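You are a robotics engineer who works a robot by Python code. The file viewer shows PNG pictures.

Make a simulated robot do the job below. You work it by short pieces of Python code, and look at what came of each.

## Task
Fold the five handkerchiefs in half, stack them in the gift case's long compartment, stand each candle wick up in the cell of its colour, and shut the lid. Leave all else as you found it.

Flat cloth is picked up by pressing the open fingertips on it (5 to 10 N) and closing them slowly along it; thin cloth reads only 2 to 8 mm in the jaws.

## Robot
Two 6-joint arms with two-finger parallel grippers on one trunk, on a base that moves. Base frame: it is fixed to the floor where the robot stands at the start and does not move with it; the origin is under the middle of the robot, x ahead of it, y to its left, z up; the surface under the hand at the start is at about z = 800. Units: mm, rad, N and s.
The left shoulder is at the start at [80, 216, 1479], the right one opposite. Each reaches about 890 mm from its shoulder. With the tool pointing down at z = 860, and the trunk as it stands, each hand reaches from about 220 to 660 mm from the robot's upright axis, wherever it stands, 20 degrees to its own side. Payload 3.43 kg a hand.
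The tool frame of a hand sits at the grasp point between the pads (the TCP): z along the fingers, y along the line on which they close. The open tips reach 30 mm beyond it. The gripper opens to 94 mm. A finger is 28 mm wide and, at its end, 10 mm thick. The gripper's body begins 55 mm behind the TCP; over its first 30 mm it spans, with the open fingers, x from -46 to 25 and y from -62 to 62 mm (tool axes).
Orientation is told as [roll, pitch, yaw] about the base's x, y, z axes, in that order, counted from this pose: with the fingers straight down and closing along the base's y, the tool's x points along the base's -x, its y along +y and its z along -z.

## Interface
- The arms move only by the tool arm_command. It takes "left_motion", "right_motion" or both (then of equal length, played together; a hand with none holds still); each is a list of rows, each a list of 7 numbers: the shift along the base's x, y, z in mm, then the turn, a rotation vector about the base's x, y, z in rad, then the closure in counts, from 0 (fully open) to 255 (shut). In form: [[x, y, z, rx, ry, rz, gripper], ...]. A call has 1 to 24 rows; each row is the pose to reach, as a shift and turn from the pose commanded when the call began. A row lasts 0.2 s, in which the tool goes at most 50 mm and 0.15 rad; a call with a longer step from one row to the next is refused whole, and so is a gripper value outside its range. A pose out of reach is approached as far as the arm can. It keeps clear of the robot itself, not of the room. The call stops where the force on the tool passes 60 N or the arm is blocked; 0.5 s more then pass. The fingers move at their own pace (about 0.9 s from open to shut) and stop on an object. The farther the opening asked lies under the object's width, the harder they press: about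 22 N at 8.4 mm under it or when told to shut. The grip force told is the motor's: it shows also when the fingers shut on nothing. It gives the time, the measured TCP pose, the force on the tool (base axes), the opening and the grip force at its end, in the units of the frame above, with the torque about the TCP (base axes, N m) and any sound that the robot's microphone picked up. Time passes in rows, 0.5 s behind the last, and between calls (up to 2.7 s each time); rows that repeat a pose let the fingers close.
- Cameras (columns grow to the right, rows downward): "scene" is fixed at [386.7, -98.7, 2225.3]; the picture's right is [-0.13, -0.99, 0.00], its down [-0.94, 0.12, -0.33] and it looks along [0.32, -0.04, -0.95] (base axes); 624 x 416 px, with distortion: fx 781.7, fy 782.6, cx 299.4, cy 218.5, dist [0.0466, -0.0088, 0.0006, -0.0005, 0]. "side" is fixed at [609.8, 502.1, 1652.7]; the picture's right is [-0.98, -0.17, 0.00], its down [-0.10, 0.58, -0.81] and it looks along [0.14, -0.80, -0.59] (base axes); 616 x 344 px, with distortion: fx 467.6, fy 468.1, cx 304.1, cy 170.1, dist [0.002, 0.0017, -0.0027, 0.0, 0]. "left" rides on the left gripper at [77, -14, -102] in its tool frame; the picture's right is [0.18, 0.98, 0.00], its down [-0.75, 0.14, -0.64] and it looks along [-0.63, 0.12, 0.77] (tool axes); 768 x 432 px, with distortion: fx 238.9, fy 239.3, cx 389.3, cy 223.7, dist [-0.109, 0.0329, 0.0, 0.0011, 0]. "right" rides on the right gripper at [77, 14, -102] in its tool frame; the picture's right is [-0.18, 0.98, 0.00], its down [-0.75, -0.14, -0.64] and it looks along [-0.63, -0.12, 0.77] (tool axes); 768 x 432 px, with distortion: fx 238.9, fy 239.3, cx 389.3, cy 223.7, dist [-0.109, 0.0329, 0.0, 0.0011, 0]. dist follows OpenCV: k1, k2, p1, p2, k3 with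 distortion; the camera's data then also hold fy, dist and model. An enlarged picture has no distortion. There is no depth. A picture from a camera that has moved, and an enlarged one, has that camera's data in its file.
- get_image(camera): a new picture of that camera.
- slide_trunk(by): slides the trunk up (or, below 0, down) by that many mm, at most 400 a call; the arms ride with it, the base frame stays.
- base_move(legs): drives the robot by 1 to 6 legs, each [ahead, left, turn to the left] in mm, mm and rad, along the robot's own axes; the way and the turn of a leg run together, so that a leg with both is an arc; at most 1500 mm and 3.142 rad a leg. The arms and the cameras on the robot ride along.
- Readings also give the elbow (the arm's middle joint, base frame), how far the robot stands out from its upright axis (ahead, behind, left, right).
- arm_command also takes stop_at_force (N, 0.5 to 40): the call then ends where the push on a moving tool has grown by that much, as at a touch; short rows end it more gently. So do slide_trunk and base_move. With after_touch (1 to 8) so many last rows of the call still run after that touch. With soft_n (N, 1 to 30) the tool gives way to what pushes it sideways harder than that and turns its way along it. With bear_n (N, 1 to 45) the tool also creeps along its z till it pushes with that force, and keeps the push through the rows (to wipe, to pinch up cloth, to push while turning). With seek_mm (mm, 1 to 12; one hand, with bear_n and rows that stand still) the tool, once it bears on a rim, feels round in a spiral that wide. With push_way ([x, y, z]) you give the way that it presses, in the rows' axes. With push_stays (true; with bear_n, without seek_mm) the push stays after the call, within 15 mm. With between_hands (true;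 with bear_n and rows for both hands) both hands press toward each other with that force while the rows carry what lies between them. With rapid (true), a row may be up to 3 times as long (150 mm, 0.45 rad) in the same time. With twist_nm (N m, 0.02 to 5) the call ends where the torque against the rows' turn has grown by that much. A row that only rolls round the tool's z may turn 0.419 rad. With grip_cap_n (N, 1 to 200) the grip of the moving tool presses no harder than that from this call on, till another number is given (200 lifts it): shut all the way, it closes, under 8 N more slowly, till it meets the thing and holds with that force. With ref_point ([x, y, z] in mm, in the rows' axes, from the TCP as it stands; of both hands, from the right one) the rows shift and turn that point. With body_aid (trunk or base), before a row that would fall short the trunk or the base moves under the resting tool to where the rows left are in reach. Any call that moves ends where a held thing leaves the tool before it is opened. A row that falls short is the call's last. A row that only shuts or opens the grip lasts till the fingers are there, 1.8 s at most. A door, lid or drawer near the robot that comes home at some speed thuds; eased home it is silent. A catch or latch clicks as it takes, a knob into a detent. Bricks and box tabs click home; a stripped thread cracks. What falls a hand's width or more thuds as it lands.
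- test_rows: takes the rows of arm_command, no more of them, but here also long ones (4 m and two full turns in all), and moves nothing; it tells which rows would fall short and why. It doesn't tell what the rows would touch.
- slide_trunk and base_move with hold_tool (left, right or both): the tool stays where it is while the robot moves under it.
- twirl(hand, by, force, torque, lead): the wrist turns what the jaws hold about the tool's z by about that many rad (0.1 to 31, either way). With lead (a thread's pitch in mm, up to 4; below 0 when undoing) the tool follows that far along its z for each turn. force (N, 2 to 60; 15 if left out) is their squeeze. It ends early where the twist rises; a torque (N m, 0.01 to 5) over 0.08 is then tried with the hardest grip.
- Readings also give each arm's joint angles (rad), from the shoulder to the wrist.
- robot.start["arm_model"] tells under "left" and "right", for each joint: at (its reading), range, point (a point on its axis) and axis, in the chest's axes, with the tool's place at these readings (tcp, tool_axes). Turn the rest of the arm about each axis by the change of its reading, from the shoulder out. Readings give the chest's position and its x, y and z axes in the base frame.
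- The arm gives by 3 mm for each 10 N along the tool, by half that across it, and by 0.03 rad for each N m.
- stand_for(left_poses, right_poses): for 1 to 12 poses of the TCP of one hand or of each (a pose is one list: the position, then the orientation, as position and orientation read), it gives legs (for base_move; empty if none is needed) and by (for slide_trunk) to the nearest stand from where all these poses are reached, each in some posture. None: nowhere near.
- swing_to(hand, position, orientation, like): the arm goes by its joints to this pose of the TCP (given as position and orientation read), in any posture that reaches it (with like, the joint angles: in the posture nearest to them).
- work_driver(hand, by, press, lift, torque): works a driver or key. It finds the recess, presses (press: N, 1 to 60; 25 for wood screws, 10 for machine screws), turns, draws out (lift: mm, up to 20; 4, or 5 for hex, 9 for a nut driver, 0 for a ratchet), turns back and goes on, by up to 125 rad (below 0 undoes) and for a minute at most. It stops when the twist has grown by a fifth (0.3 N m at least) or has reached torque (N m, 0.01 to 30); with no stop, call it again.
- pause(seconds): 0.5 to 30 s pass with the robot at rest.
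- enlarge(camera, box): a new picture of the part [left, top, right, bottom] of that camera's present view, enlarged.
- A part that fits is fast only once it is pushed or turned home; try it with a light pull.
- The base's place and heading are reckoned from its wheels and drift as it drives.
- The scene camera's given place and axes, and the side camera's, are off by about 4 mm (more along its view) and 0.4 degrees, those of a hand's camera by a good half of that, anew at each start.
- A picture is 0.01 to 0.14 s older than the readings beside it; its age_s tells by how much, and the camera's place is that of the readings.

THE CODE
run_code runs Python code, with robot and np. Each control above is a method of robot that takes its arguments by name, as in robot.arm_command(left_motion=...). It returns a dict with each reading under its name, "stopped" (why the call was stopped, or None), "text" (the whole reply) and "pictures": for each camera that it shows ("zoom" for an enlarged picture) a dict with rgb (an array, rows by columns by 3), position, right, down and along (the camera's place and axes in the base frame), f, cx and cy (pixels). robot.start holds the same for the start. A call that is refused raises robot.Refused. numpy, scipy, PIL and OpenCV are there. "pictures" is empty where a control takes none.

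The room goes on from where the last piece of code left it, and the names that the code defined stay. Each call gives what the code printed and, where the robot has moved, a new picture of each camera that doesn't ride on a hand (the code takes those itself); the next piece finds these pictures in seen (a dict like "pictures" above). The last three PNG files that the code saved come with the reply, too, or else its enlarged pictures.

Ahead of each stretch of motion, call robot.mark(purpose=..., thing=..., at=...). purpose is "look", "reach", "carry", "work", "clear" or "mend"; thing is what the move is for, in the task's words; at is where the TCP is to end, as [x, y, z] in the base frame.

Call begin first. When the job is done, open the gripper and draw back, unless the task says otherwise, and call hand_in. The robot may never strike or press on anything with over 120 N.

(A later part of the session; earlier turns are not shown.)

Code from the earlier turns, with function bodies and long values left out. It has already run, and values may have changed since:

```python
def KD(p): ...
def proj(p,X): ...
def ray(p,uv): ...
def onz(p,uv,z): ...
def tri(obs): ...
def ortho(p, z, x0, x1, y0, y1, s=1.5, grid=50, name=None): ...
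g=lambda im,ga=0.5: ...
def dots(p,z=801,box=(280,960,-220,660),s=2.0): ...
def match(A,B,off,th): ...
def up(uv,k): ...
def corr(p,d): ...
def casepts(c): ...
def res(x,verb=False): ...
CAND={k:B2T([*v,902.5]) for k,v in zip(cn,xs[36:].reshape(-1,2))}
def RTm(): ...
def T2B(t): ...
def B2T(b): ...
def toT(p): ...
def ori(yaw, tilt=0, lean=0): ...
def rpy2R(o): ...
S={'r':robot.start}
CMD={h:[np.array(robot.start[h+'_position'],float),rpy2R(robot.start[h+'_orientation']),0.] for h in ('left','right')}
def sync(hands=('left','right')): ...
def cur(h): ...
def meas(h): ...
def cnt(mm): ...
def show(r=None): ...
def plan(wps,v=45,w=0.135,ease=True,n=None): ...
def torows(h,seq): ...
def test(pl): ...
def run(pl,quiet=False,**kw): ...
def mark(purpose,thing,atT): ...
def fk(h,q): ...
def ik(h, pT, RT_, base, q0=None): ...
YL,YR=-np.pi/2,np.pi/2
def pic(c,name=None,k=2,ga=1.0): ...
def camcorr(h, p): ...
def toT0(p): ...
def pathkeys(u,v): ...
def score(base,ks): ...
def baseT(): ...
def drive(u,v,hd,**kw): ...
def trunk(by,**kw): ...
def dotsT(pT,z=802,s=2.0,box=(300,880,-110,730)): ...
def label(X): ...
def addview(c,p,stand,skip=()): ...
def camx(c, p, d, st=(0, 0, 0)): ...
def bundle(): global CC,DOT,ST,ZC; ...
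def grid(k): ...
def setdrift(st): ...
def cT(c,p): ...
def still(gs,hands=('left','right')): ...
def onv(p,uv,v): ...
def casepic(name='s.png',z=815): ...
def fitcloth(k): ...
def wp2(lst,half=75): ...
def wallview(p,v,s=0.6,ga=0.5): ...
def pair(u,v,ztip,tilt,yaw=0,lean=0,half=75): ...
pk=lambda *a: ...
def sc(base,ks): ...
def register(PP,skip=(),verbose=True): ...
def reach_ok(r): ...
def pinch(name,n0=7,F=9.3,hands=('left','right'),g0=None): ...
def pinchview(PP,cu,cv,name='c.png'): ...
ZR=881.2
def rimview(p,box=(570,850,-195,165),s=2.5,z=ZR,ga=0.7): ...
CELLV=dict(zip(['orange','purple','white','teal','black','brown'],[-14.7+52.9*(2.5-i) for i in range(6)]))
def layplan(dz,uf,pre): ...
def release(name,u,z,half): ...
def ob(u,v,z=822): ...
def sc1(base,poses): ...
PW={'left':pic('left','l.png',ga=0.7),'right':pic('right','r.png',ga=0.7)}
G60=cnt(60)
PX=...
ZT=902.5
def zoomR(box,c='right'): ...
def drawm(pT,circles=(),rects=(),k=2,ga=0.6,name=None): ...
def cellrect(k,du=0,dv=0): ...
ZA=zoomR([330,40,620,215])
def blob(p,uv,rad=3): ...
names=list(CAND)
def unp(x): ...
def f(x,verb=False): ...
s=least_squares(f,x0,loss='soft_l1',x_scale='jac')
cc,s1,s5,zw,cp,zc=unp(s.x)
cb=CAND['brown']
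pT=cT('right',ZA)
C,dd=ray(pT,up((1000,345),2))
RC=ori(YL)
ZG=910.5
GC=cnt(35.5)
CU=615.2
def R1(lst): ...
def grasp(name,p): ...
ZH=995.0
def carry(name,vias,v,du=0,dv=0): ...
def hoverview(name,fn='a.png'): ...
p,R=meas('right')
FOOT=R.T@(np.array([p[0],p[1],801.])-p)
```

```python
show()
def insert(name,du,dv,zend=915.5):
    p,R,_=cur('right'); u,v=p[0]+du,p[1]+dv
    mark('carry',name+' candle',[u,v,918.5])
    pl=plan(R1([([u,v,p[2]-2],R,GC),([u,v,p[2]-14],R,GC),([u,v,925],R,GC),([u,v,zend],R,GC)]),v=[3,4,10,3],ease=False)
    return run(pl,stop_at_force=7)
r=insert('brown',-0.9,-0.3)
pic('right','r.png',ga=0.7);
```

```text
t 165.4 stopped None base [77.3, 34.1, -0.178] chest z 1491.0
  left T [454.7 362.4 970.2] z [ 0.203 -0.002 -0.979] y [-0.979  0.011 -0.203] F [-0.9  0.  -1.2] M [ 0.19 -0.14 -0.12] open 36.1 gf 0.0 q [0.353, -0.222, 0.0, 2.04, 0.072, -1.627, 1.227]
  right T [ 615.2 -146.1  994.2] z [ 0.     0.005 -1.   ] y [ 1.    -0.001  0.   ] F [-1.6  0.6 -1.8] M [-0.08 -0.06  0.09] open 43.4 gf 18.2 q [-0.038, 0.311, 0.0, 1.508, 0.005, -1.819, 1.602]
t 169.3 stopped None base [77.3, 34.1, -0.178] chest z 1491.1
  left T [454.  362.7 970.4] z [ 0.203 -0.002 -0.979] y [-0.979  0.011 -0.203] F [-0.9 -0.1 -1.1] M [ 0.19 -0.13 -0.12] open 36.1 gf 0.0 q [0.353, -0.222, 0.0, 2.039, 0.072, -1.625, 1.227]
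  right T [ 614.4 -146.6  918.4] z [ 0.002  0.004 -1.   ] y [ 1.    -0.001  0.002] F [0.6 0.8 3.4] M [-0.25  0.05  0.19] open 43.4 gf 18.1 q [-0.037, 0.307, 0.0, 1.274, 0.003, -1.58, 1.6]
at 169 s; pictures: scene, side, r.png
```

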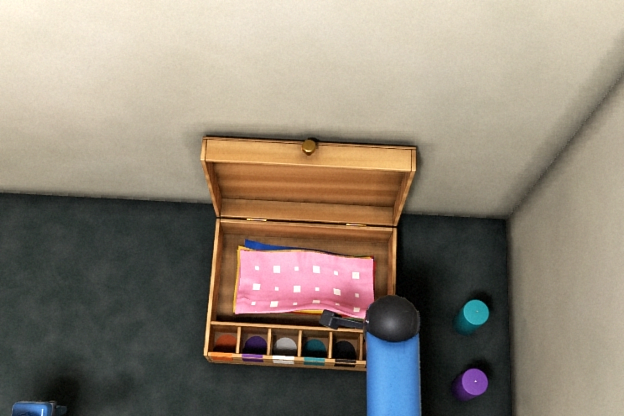

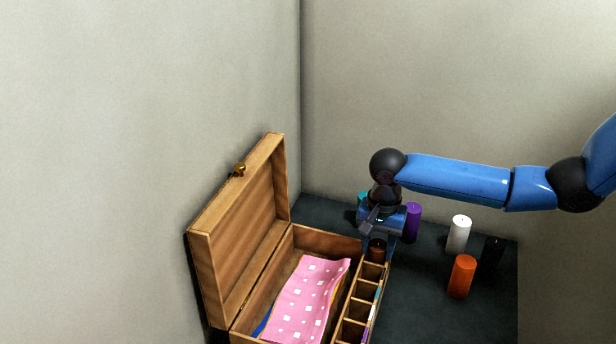

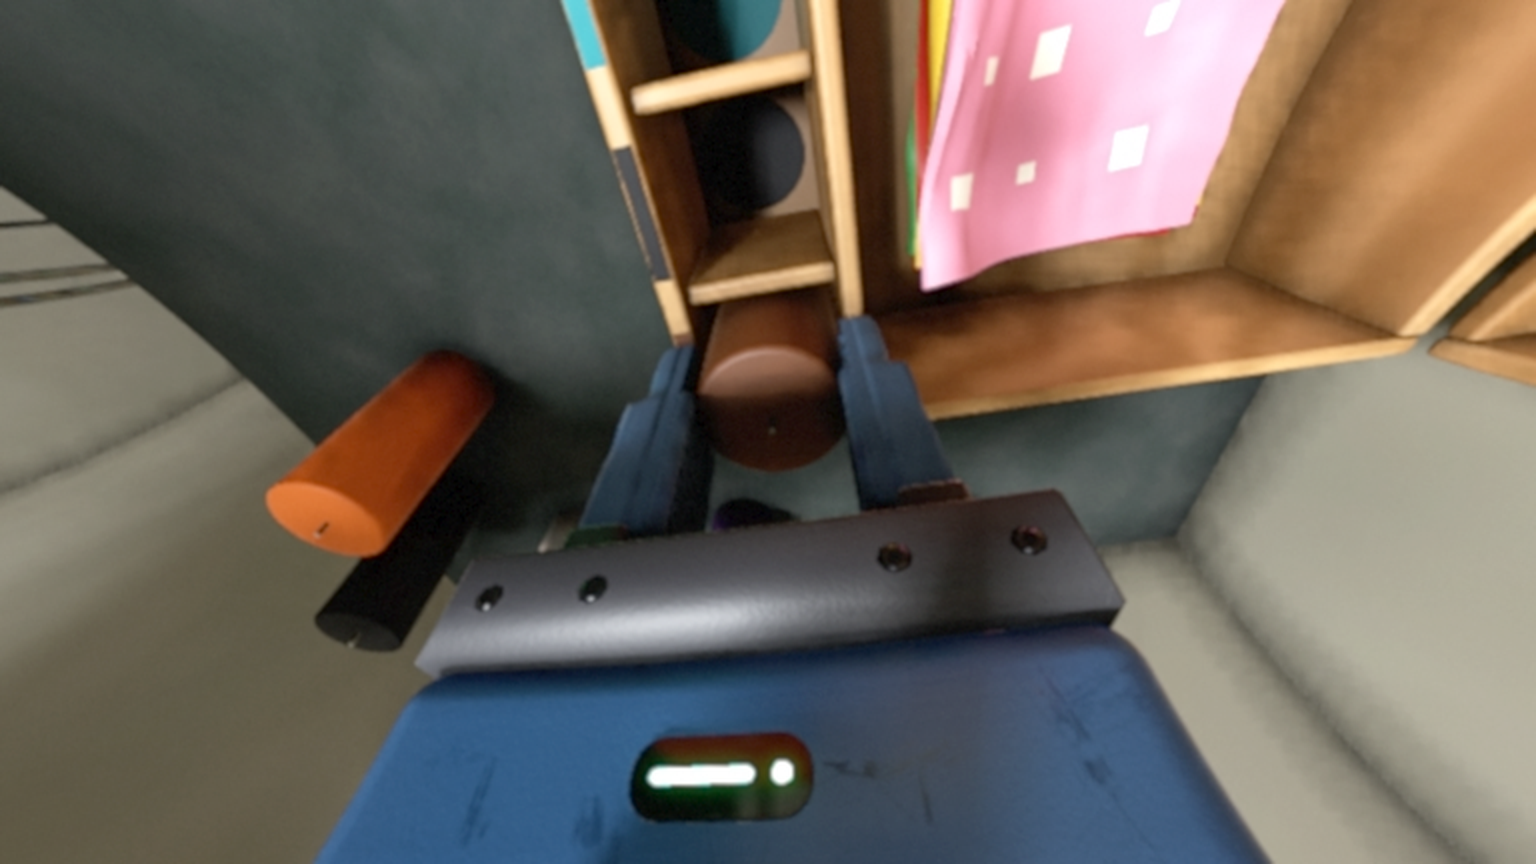

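```python
def letgo_and_take(done,name,vias,v):
    p,R,_=cur('right'); c=CAND[name]+np.array([0,-0.6,0])
    mark('clear',done+' candle',[p[0],p[1],958])
    pl={'right':[(np.array([p[0],p[1],918.3]),R,G60)]}
    save=[x.copy() if hasattr(x,'copy') else x for x in CMD['right']]
    CMD['right']=[T2B([p[0],p[1],918.3]),RTm()@R,G60]
    p2=plan(R1([([p[0],p[1],950],RC,G60)]+[(q,RC,G60) for q in vias]+[([c[0],c[1],942],RC,G60),([c[0],c[1],ZG],RC,G60)]),v=[20]+list(v)+[14])
    CMD['right']=save
    full={'right':pl['right']+p2['right']+[(np.array([c[0],c[1],ZG]),RC,GC)]}
    if not reach_ok(test(full)): return None
    r=run({'right':[(np.array([p[0],p[1],918.3]),R,GC),(np.array([p[0],p[1],918.3]),R,G60)]},quiet=True) if False else run(pl,quiet=True)
    print('opened to',r['right_opening'])
    if r['right_opening']<52: r=robot.pause(seconds=0.5); S['r']=r
    mark('reach',name+' candle',[c[0],c[1],ZG])
    r=run({'right':full['right'][1:]})
    global FOOT
    p,R=meas('right'); FOOT=R.T@(np.array([p[0],p[1],801.])-p)
    return r
r=letgo_and_take('brown','black',[[570,-168,972],[420,-232,968]],[30,45,30])
Z=zoomR([300,90,480,250]); p,R=meas('right')
drawm(cT('right',Z),[(p[0],p[1],ZT,22),(p[0],p[1],801,22)],name='a.png',ga=0.45);
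```

```text
15 rows: every row is in reach
opened to 60.6
t 173.8 stopped None base [77.3, 34.1, -0.178] chest z 1491.0
  left T [454.4 362.4 970.3] z [ 0.203 -0.002 -0.979] y [-0.979  0.011 -0.203] F [-1.1  0.6 -1. ] M [ 0.06 -0.16 -0.2 ] open 36.1 gf 0.1 q [0.353, -0.222, 0.0, 2.04, 0.072, -1.627, 1.227]
  right T [ 369.5 -250.   909.9] z [-0.002  0.004 -1.   ] y [ 1.    -0.001 -0.002] F [-0.4  0.3 -0.1] M [-0.11  0.09  0.02] open 43.4 gf 18.1 q [0.384, -0.332, 0.0, 1.951, 0.003, -1.623, 1.18]
at 174 s; pictures: scene, side, a.png
```

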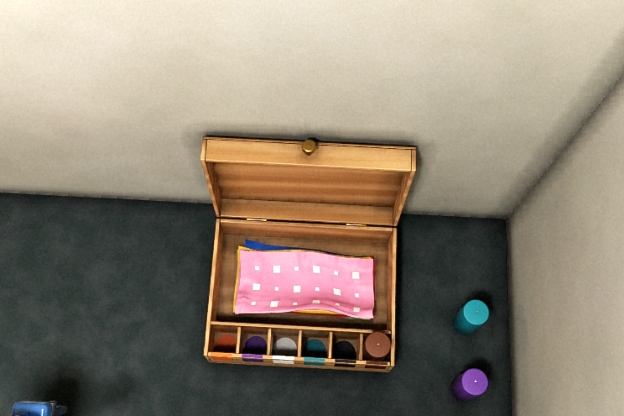

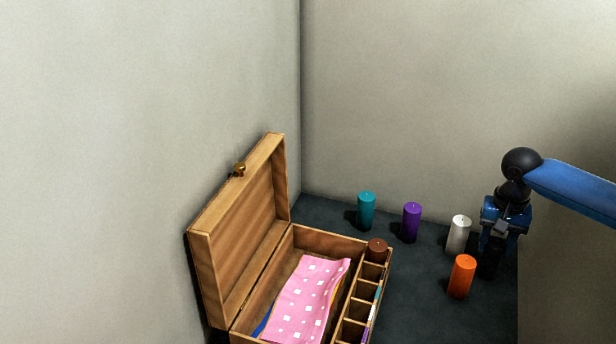

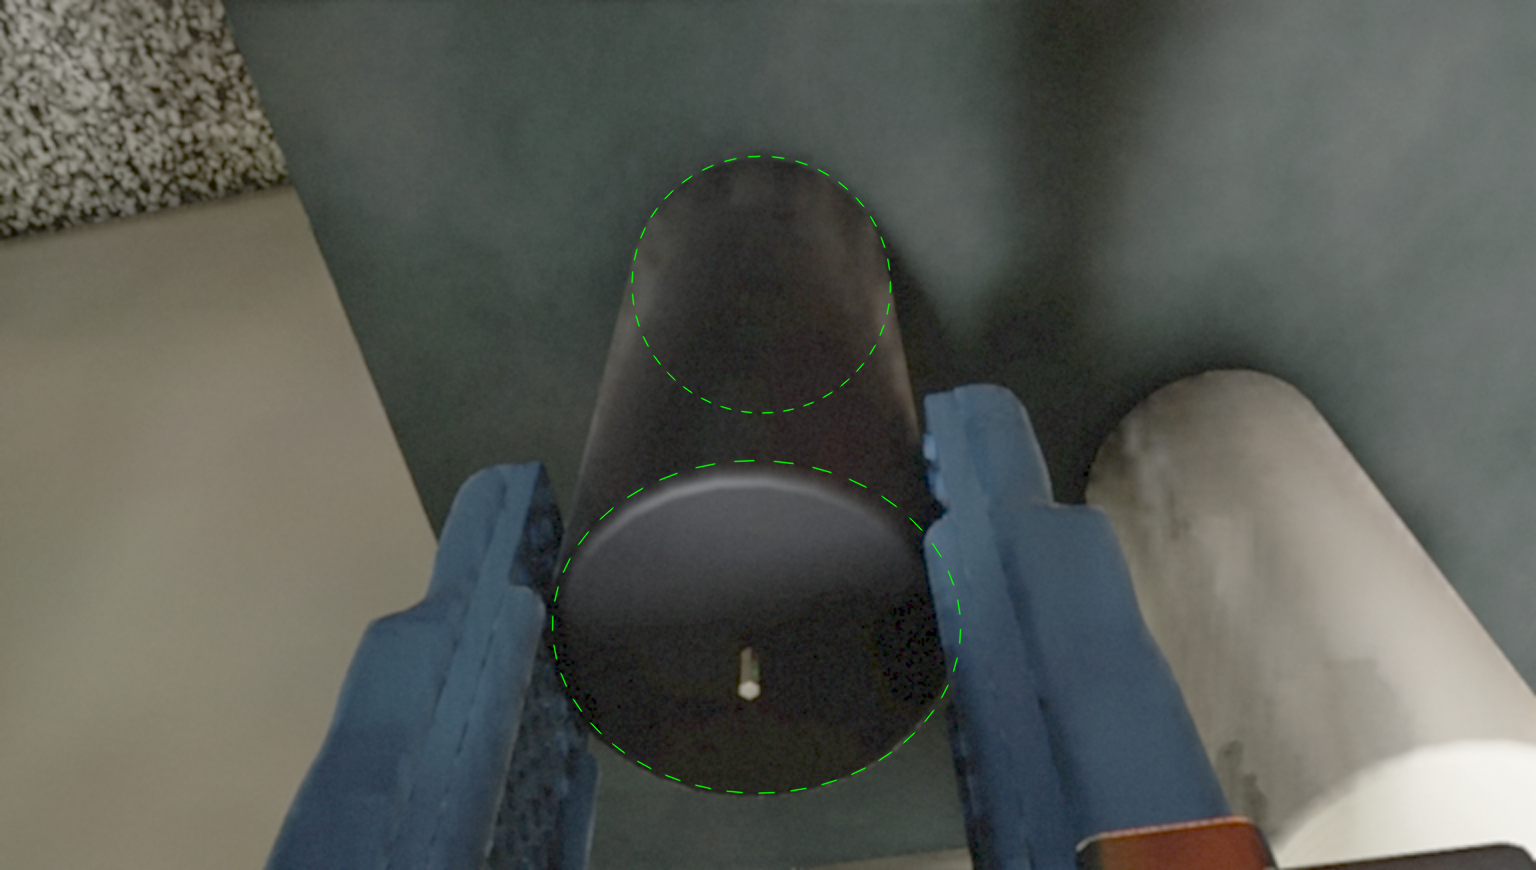

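```python
CU=614.4
r=carry('black',[([370,-250,965],0.0),([380,-243,1020],0.1),([430,-200,1036],0.14),([540,-110,1032],0.08),([600,-94,1016],0.01)],v=[24,30,36,44,32,14],dv=-0.3)
if r: ZH2,b=hoverview('black')
```

```text
15 rows: every row is in reach
t 177.1 stopped None base [77.3, 34.1, -0.178] chest z 1491.0
  left T [454.5 362.4 970.2] z [ 0.203 -0.002 -0.979] y [-0.979  0.011 -0.203] F [-0.9  0.  -1.3] M [ 0.13 -0.14 -0.11] open 36.1 gf 0.1 q [0.353, -0.222, 0.0, 2.04, 0.072, -1.627, 1.227]
  right T [614.4 -93.4 994.6] z [-0.002 -0.002 -1.   ] y [ 1.    -0.003 -0.002] F [-0.3  1.7 -3. ] M [-0.27  0.04  0.  ] open 43.4 gf 16.9 q [-0.154, 0.325, 0.0, 1.491, -0.002, -1.815, 1.717]
foot [614.4 -94.1 885.7] cell 614.4 -94.05
at 177 s; pictures: scene, side, a.png
```

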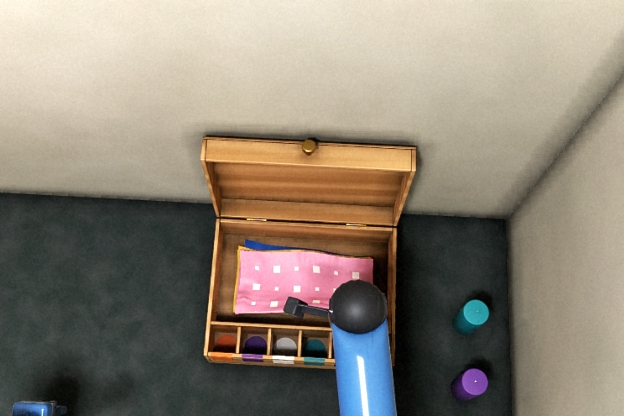

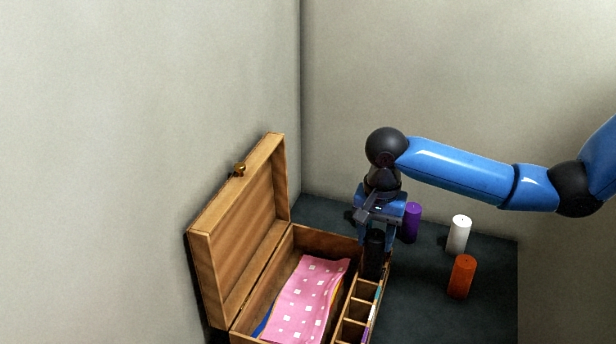

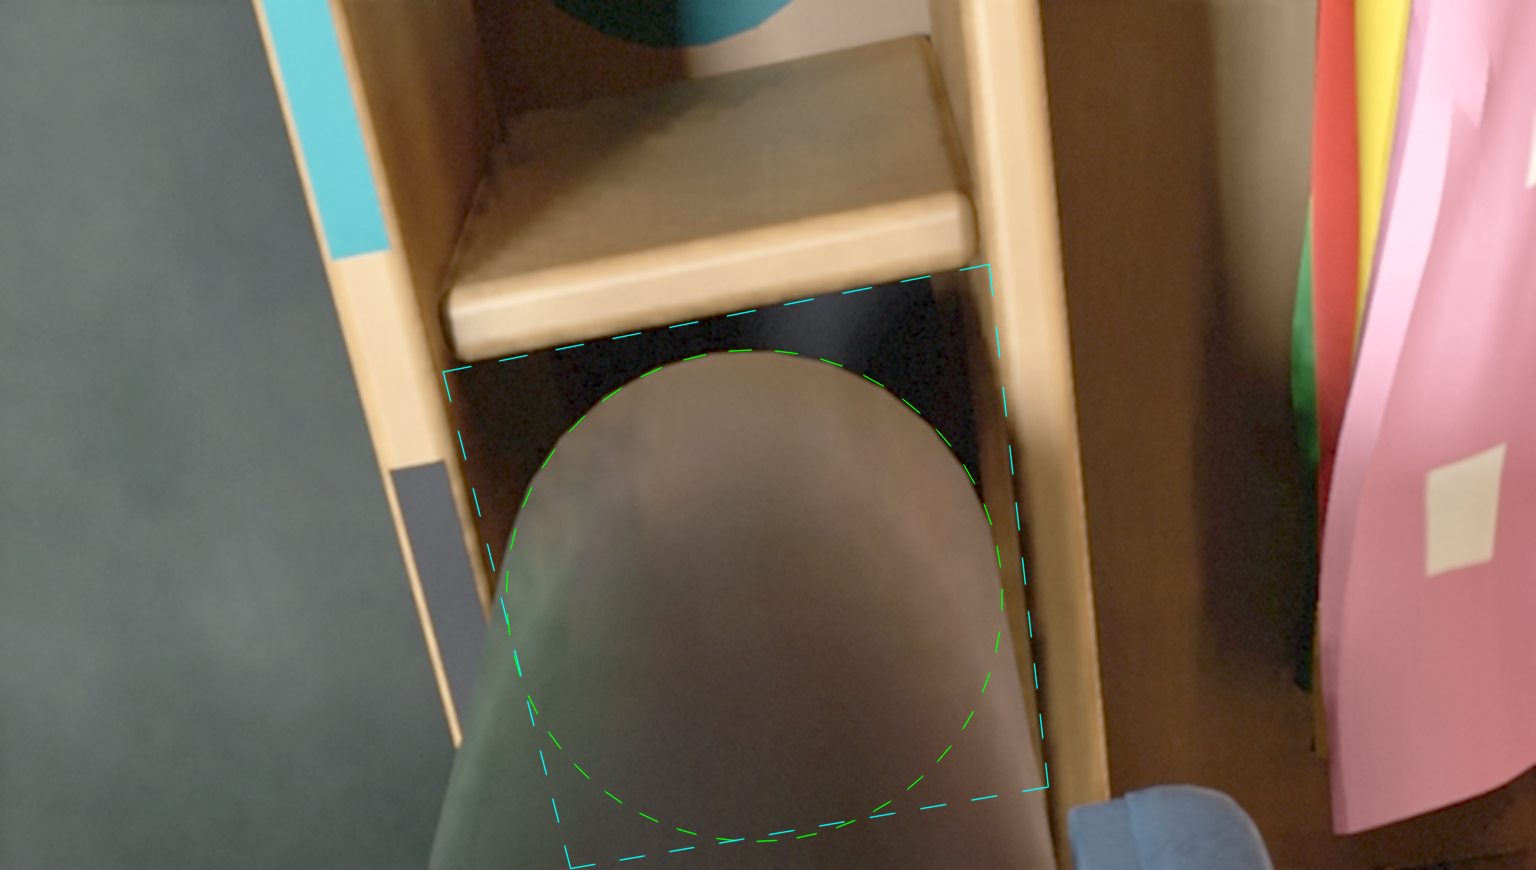

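```python
r=insert('black',0.3,0.0,zend=916)
zz_=r['right_position'][2]
if 916.5<zz_<920:
    r=letgo_and_take('black','teal',[[628,-140,972],[668,-280,968]],[30,45,30])
    if r:
        Z=zoomR([300,90,480,250]); p,R=meas('right')
        drawm(cT('right',Z),[(p[0],p[1],ZT,22),(p[0],p[1],801,22)],name='a.png',ga=0.6)
```

```text
t 181.0 stopped None base [77.3, 34.1, -0.178] chest z 1491.1
  left T [454.1 362.5 970.4] z [ 0.203 -0.002 -0.979] y [-0.979  0.011 -0.203] F [-1.   0.1 -1. ] M [ 0.12 -0.14 -0.11] open 36.1 gf 0.0 q [0.353, -0.222, 0.0, 2.039, 0.072, -1.627, 1.227]
  right T [614.9 -93.7 917.7] z [-0.004 -0.002 -1.   ] y [ 1.    -0.003 -0.004] F [-1.6 -0.2  3. ] M [-0.16  0.03  0.08] open 43.4 gf 17.8 q [-0.152, 0.326, 0.0, 1.244, 0.0, -1.574, 1.717]
14 rows: every row is in reach
opened to 60.6
t 185.9 stopped None base [77.3, 34.1, -0.178] chest z 1491.0
  left T [454.4 362.2 970.3] z [ 0.203 -0.002 -0.979] y [-0.979  0.011 -0.203] F [-1.   0.1 -0.9] M [ 0.13 -0.14 -0.1 ] open 36.1 gf 0.0 q [0.353, -0.222, 0.0, 2.04, 0.072, -1.627, 1.227]
  right T [ 680.  -312.6  910.3] z [-0.005 -0.004 -1.   ] y [ 1.    -0.003 -0.005] F [-0.5 -0.4 -1.6] M [-0.27  0.05  0.19] open 43.4 gf 21.1 q [0.269, 0.656, 0.0, 0.675, -0.005, -1.335, 1.297]
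at 186 s; pictures: scene, side, a.png
```

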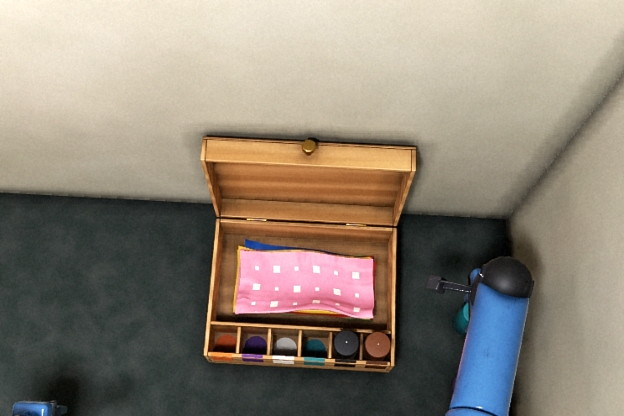

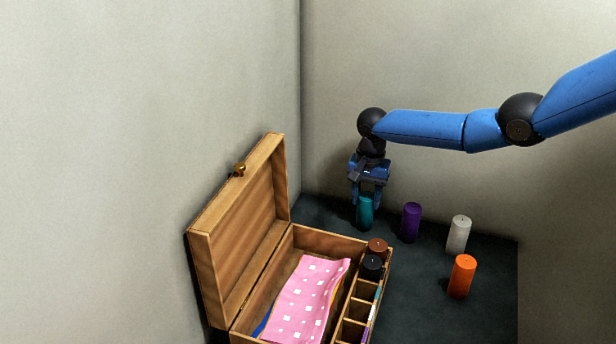

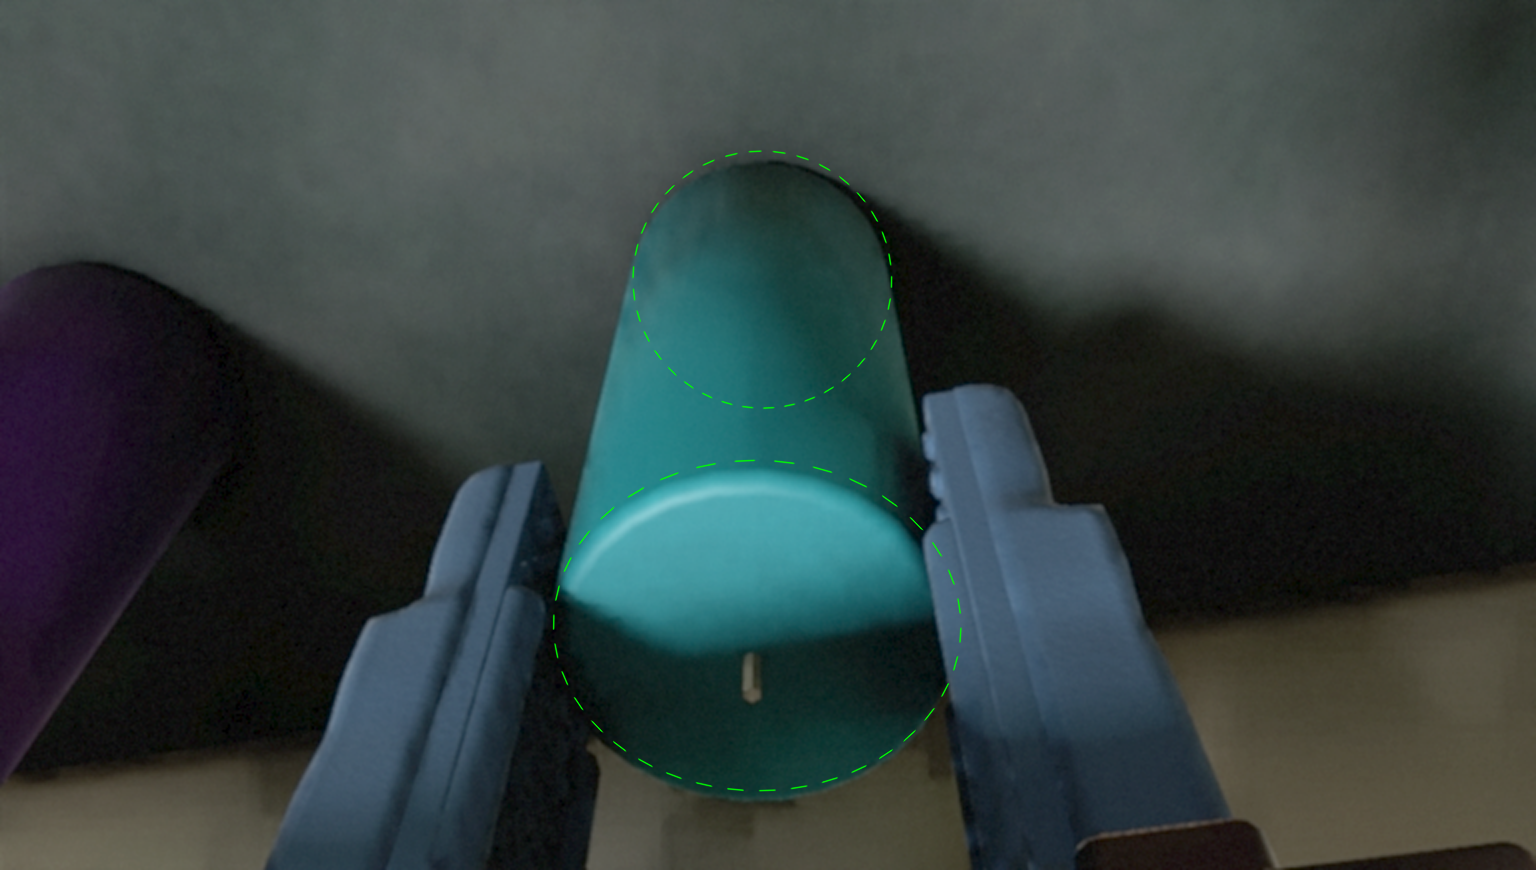

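```python
CU=614.8
r=carry('teal',[([679,-311,965],0.0),([674,-285,1018],0.0),([666,-185,1031],0.0),([648,-80,1031],0.0),([619,-43,1018],0.0)],v=[24,30,42,42,28,14],dv=0.6)
if r: ZH3,b=hoverview('teal')
```

```text
14 rows: every row is in reach
t 189.0 stopped None base [77.3, 34.1, -0.178] chest z 1491.0
  left T [454.8 362.5 970.1] z [ 0.203 -0.002 -0.979] y [-0.979  0.011 -0.203] F [-0.9  0.  -1. ] M [ 0.15 -0.23 -0.15] open 36.1 gf 0.1 q [0.353, -0.222, 0.0, 2.04, 0.072, -1.627, 1.227]
  right T [615.1 -39.5 994.6] z [-0.005 -0.002 -1.   ] y [ 1.    -0.003 -0.005] F [-1.3  1.5 -2.1] M [-0.3  -0.08  0.1 ] open 43.4 gf 22.0 q [-0.264, 0.358, 0.0, 1.44, 0.0, -1.803, 1.829]
foot [615.1 -39.3 885.3] cell 614.8 -41.15
at 189 s; pictures: scene, side, a.png
```

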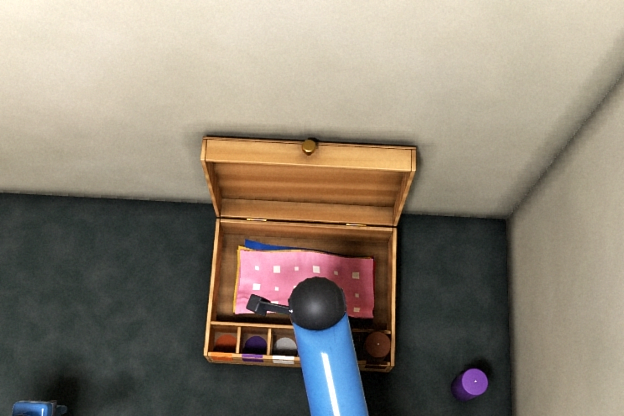

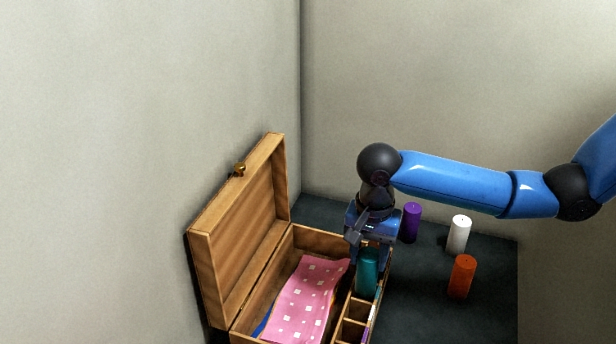

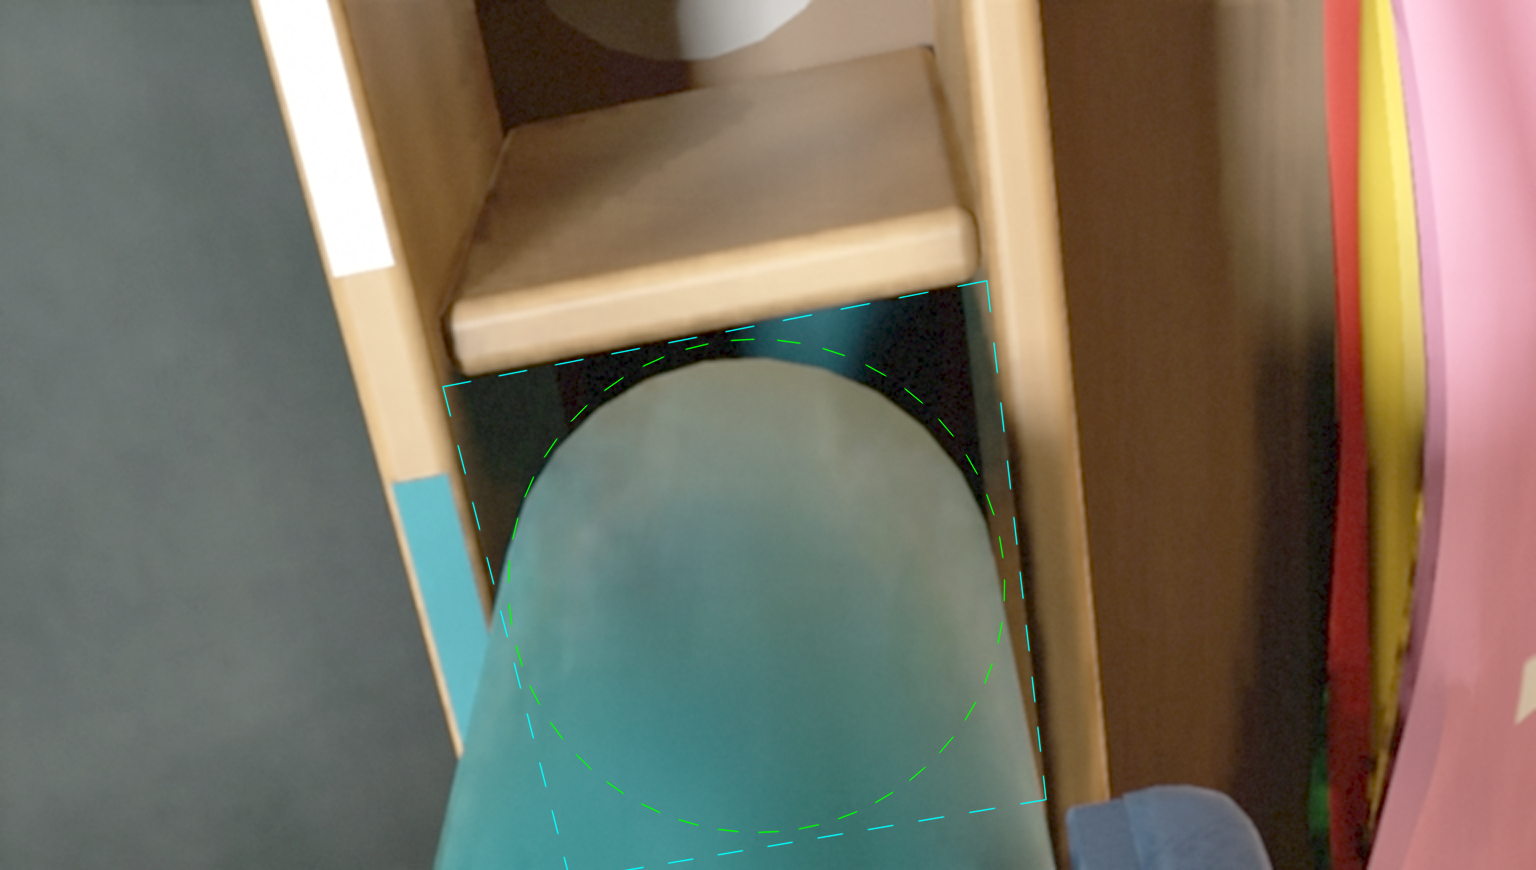

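```python
def cycle(done,du,dv,nxt,vias,v):
    r=insert(done,du,dv,zend=916)
    if not (916.3<r['right_position'][2]<920): print('not seated'); return None
    r=letgo_and_take(done,nxt,vias,v)
    if r:
        Z=zoomR([300,90,480,250]); p,R=meas('right')
        drawm(cT('right',Z),[(p[0],p[1],ZT,22),(p[0],p[1],801,22)],name='a.png',ga=0.8)
    return r
r=cycle('teal',0.1,-0.1,'white',[[592,-80,972],[465,-268,968]],[30,45,30])
```

```text
t 193.5 stopped stopped in row 13 (right hand): the force on the tool changed by as much as was asked; the commanded pose now lies on the row's line, as far along as the tool got base [77.3, 34.1, -0.178] chest z 1490.9
  left T [454.7 362.4 970.1] z [ 0.203 -0.002 -0.979] y [-0.979  0.011 -0.203] F [-0.8 -0.5 -1. ] M [ 0.31 -0.28 -0.12] open 36.1 gf 0.1 q [0.353, -0.222, 0.0, 2.04, 0.072, -1.627, 1.227]
  right T [615.6 -39.7 918.4] z [-0.005 -0.002 -1.   ] y [ 1.    -0.003 -0.005] F [-0.8  0.2 -2.2] M [0.02 0.01 0.2 ] open 43.4 gf 21.9 q [-0.264, 0.361, 0.0, 1.196, 0.0, -1.56, 1.829]
16 rows: every row is in reach
opened to 60.3
t 198.0 stopped None base [77.3, 34.1, -0.178] chest z 1491.0
  left T [454.5 362.5 970.3] z [ 0.203 -0.002 -0.979] y [-0.979  0.011 -0.203] F [-1.   0.2 -1.1] M [ 0.2  -0.33 -0.13] open 36.1 gf 0.0 q [0.353, -0.222, 0.0, 2.04, 0.072, -1.627, 1.227]
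  right T [ 444.3 -298.9  910.1] z [ 0.002  0.007 -1.   ] y [1.    0.004 0.002] F [ 0.6  0.2 -0.4] M [-0.14  0.2   0.21] open 43.7 gf 18.7 q [0.438, -0.091, 0.0, 1.74, 0.007, -1.651, 1.121]
at 198 s; pictures: scene, side, a.png
```

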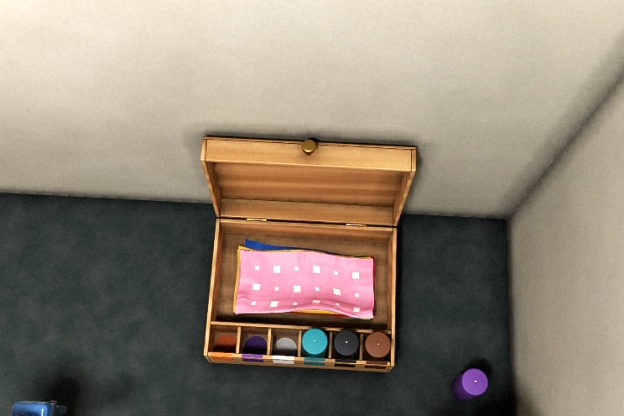

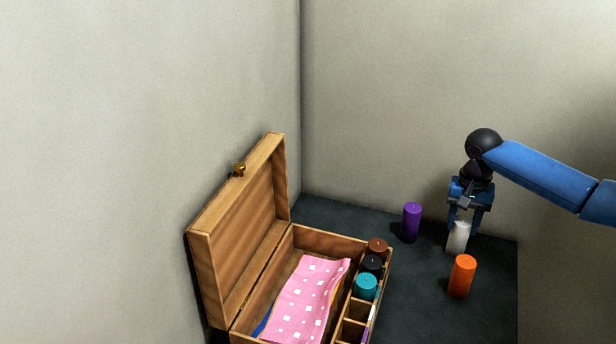

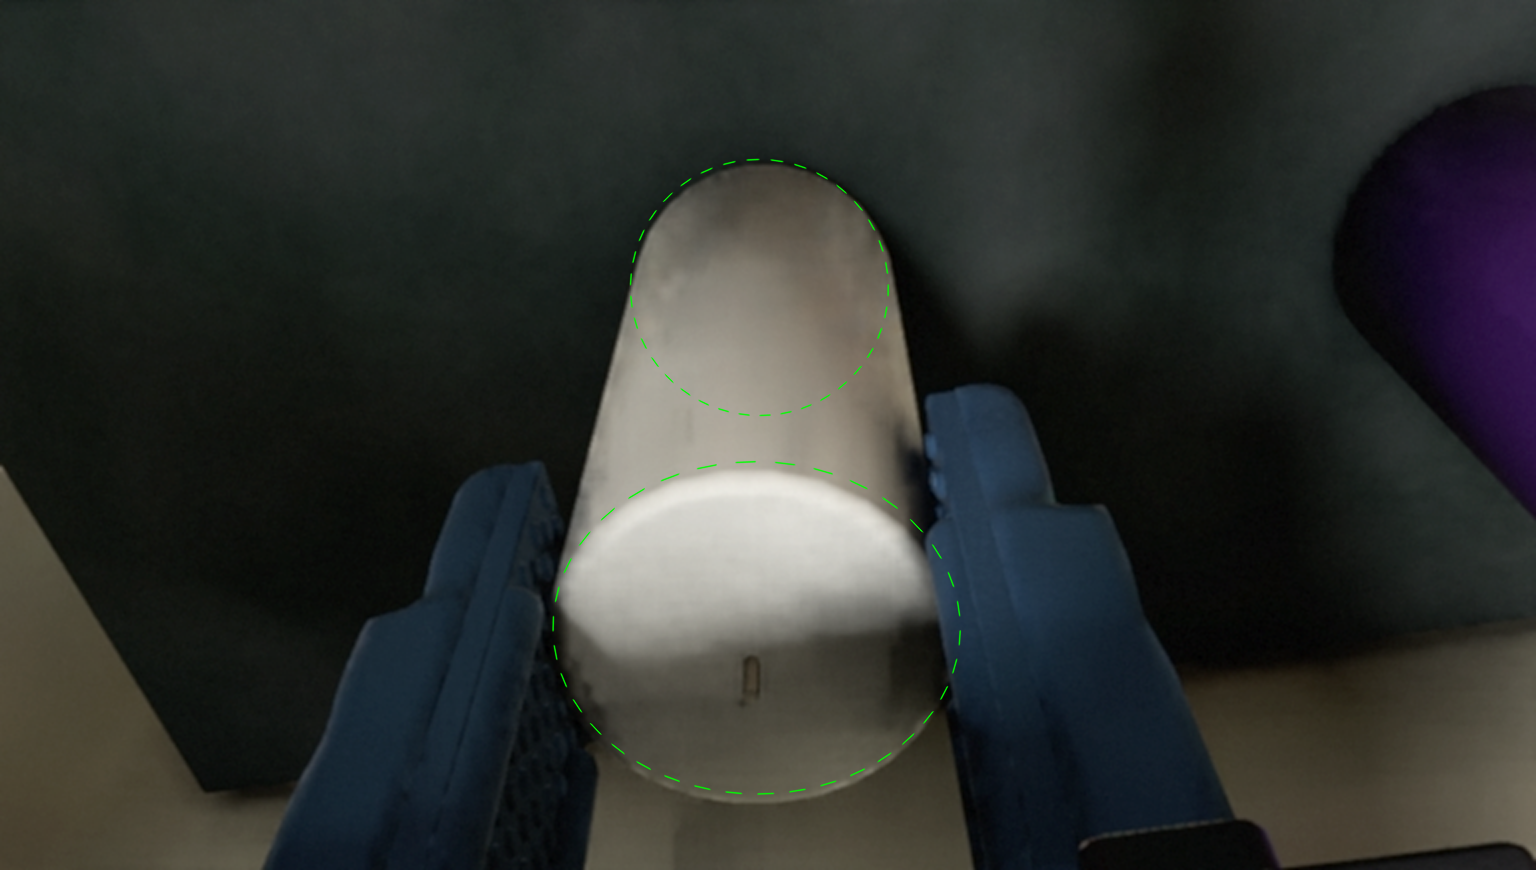

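```python
CU=615.0
r=carry('white',[([447,-297,965],0.0),([470,-265,1018],0.06),([530,-130,1030],0.06),([575,-25,1030],0.03),([607,9,1016],0.0)],v=[24,30,44,42,28,14],dv=0.6)
if r: ZH4,b=hoverview('white')
```

```text
16 rows: every row is in reach
t 201.7 stopped None base [77.3, 34.1, -0.178] chest z 1491.0
  left T [454.7 362.6 970.1] z [ 0.203 -0.002 -0.979] y [-0.979  0.011 -0.203] F [-1.4  0.9 -0.5] M [ 0.07 -0.3  -0.07] open 36.1 gf 0.2 q [0.353, -0.222, 0.0, 2.04, 0.072, -1.627, 1.227]
  right T [615.   12.1 994.8] z [ 0.005  0.007 -1.   ] y [1.    0.001 0.005] F [-0.7  0.1 -1.5] M [-0.14 -0.05  0.09] open 43.7 gf 18.1 q [-0.363, 0.396, 0.0, 1.382, 0.005, -1.77, 1.925]
foot [615.3  12.1 885.7] cell 615.0 11.75
at 202 s; pictures: scene, side, a.png
```

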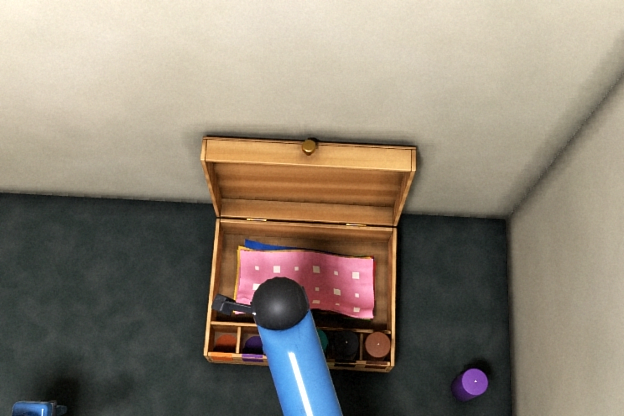

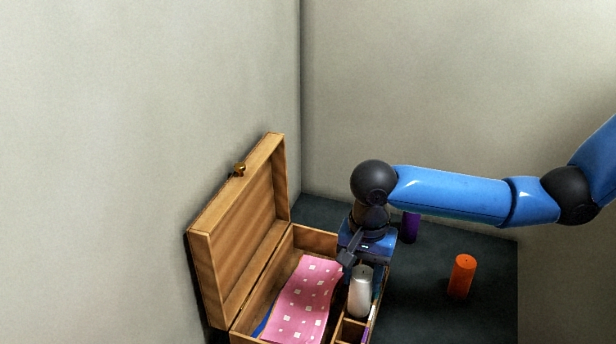

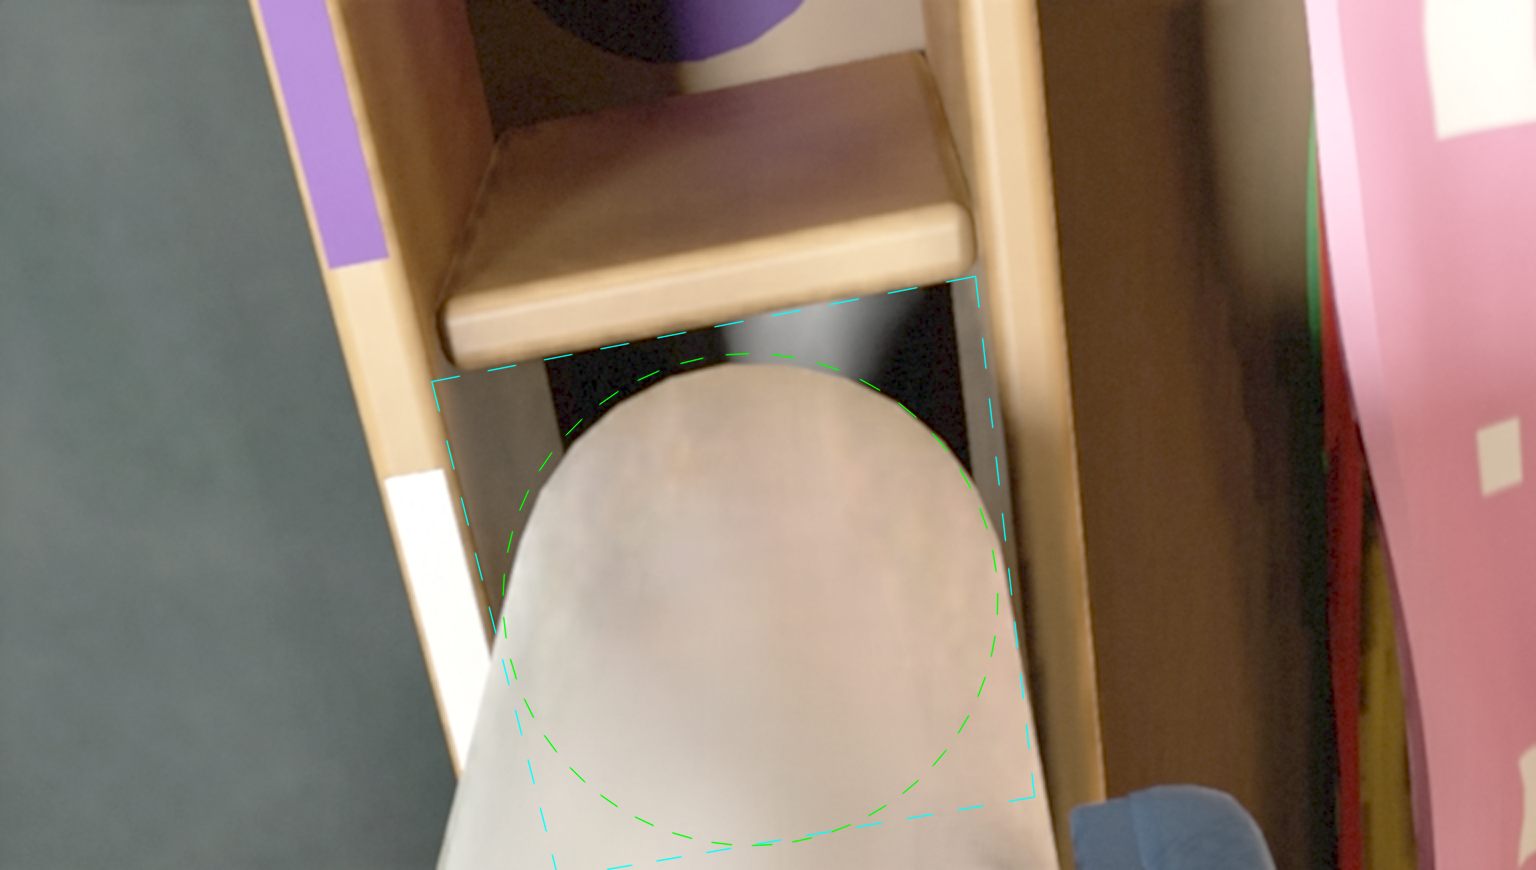

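```python
r=cycle('white',-0.1,0.5,'purple',[[608,-35,974],[570,-270,970]],[30,45,30])
```

```text
t 205.6 stopped None base [77.3, 34.1, -0.178] chest z 1491.1
  left T [454.3 362.4 970.4] z [ 0.203 -0.002 -0.979] y [-0.979  0.011 -0.203] F [-1.2  0.6 -0.4] M [ 0.12 -0.29 -0.08] open 36.1 gf 0.1 q [0.353, -0.222, 0.0, 2.039, 0.072, -1.627, 1.227]
  right T [614.5  13.1 918.1] z [ 0.007  0.007 -1.   ] y [1.    0.001 0.007] F [0.6 0.5 2. ] M [-0.25  0.11  0.01] open 43.7 gf 18.8 q [-0.367, 0.405, 0.0, 1.126, 0.003, -1.522, 1.927]
17 rows: every row is in reach
opened to 59.8
t 210.4 stopped None base [77.3, 34.1, -0.178] chest z 1491.0
  left T [454.5 362.4 970.2] z [ 0.203 -0.002 -0.979] y [-0.979  0.011 -0.203] F [-1.5  0.8  0.3] M [ 0.04 -0.33 -0.03] open 36.1 gf 0.0 q [0.353, -0.222, 0.0, 2.04, 0.072, -1.627, 1.227]
  right T [ 561.9 -308.2  910.4] z [ 0.003  0.007 -1.   ] y [1.    0.001 0.003] F [-0.1 -1.7 -1.1] M [0.28 0.04 0.09] open 43.4 gf 17.2 q [0.34, 0.227, 0.0, 1.365, 0.007, -1.59, 1.22]
at 210 s; pictures: scene, side, a.png
```

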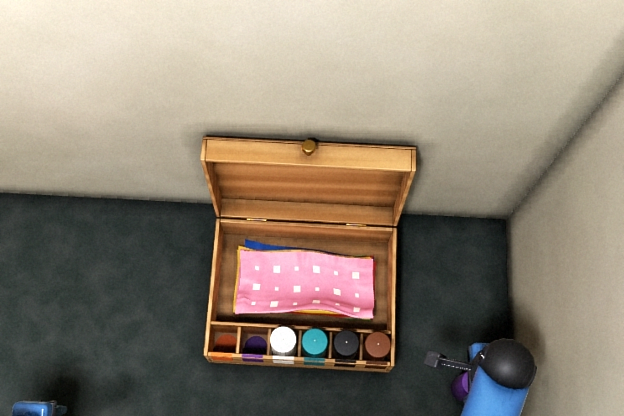

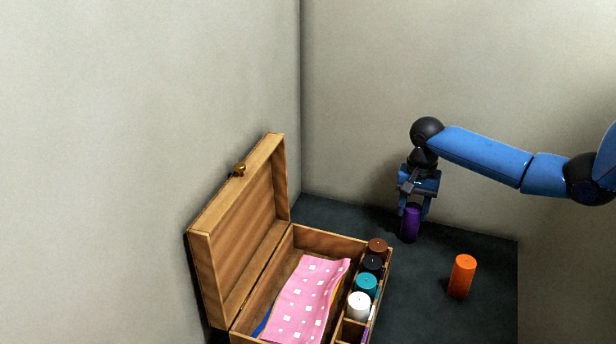

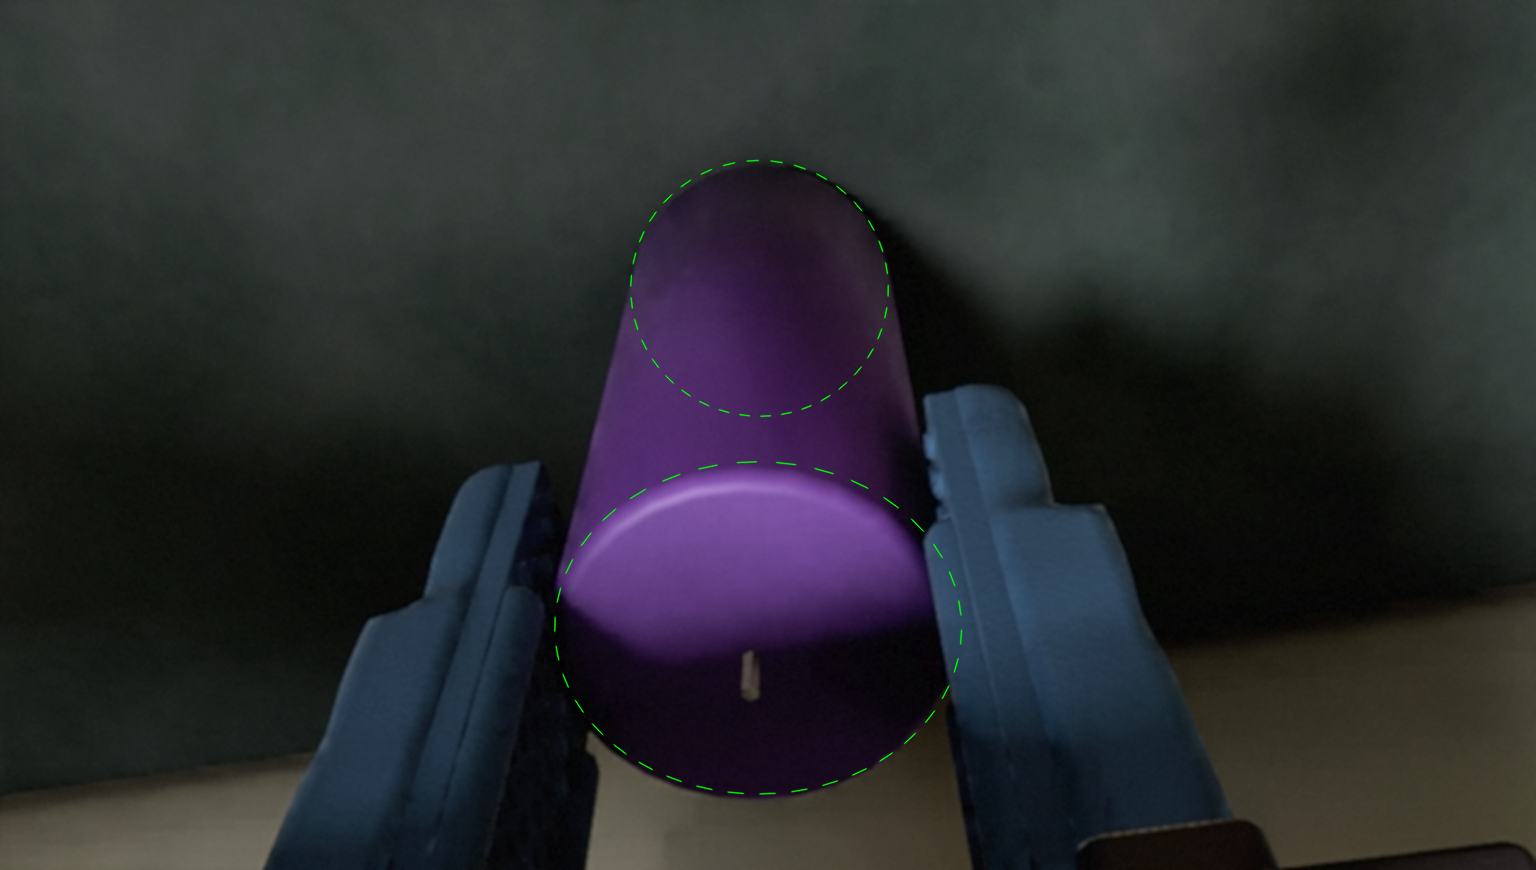

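```python
CU=615.6
r=carry('purple',[([561,-306,965],0.0),([557,-272,1018],0.03),([556,-130,1030],0.04),([577,28,1030],0.02),([608,62,1016],0.0)],v=[24,30,44,44,28,14],dv=1.0)
if r: ZH5,b=hoverview('purple')
```

```text
16 rows: every row is in reach
t 214.0 stopped None base [77.3, 34.1, -0.178] chest z 1491.0
  left T [454.6 362.5 970.1] z [ 0.203 -0.002 -0.979] y [-0.979  0.011 -0.203] F [-0.9  1.2  0.2] M [-0.04 -0.21 -0.03] open 36.1 gf 0.1 q [0.353, -0.222, 0.0, 2.04, 0.072, -1.627, 1.227]
  right T [615.1  65.7 994.9] z [ 0.005  0.005 -1.   ] y [ 1.    -0.001  0.005] F [-1.1  2.3 -0.5] M [-0.35 -0.06  0.1 ] open 43.4 gf 21.5 q [-0.463, 0.463, 0.0, 1.278, 0.002, -1.733, 2.025]
foot [615.3  65.5 885.5] cell 615.6 64.64999999999999
at 214 s; pictures: scene, side, a.png
```

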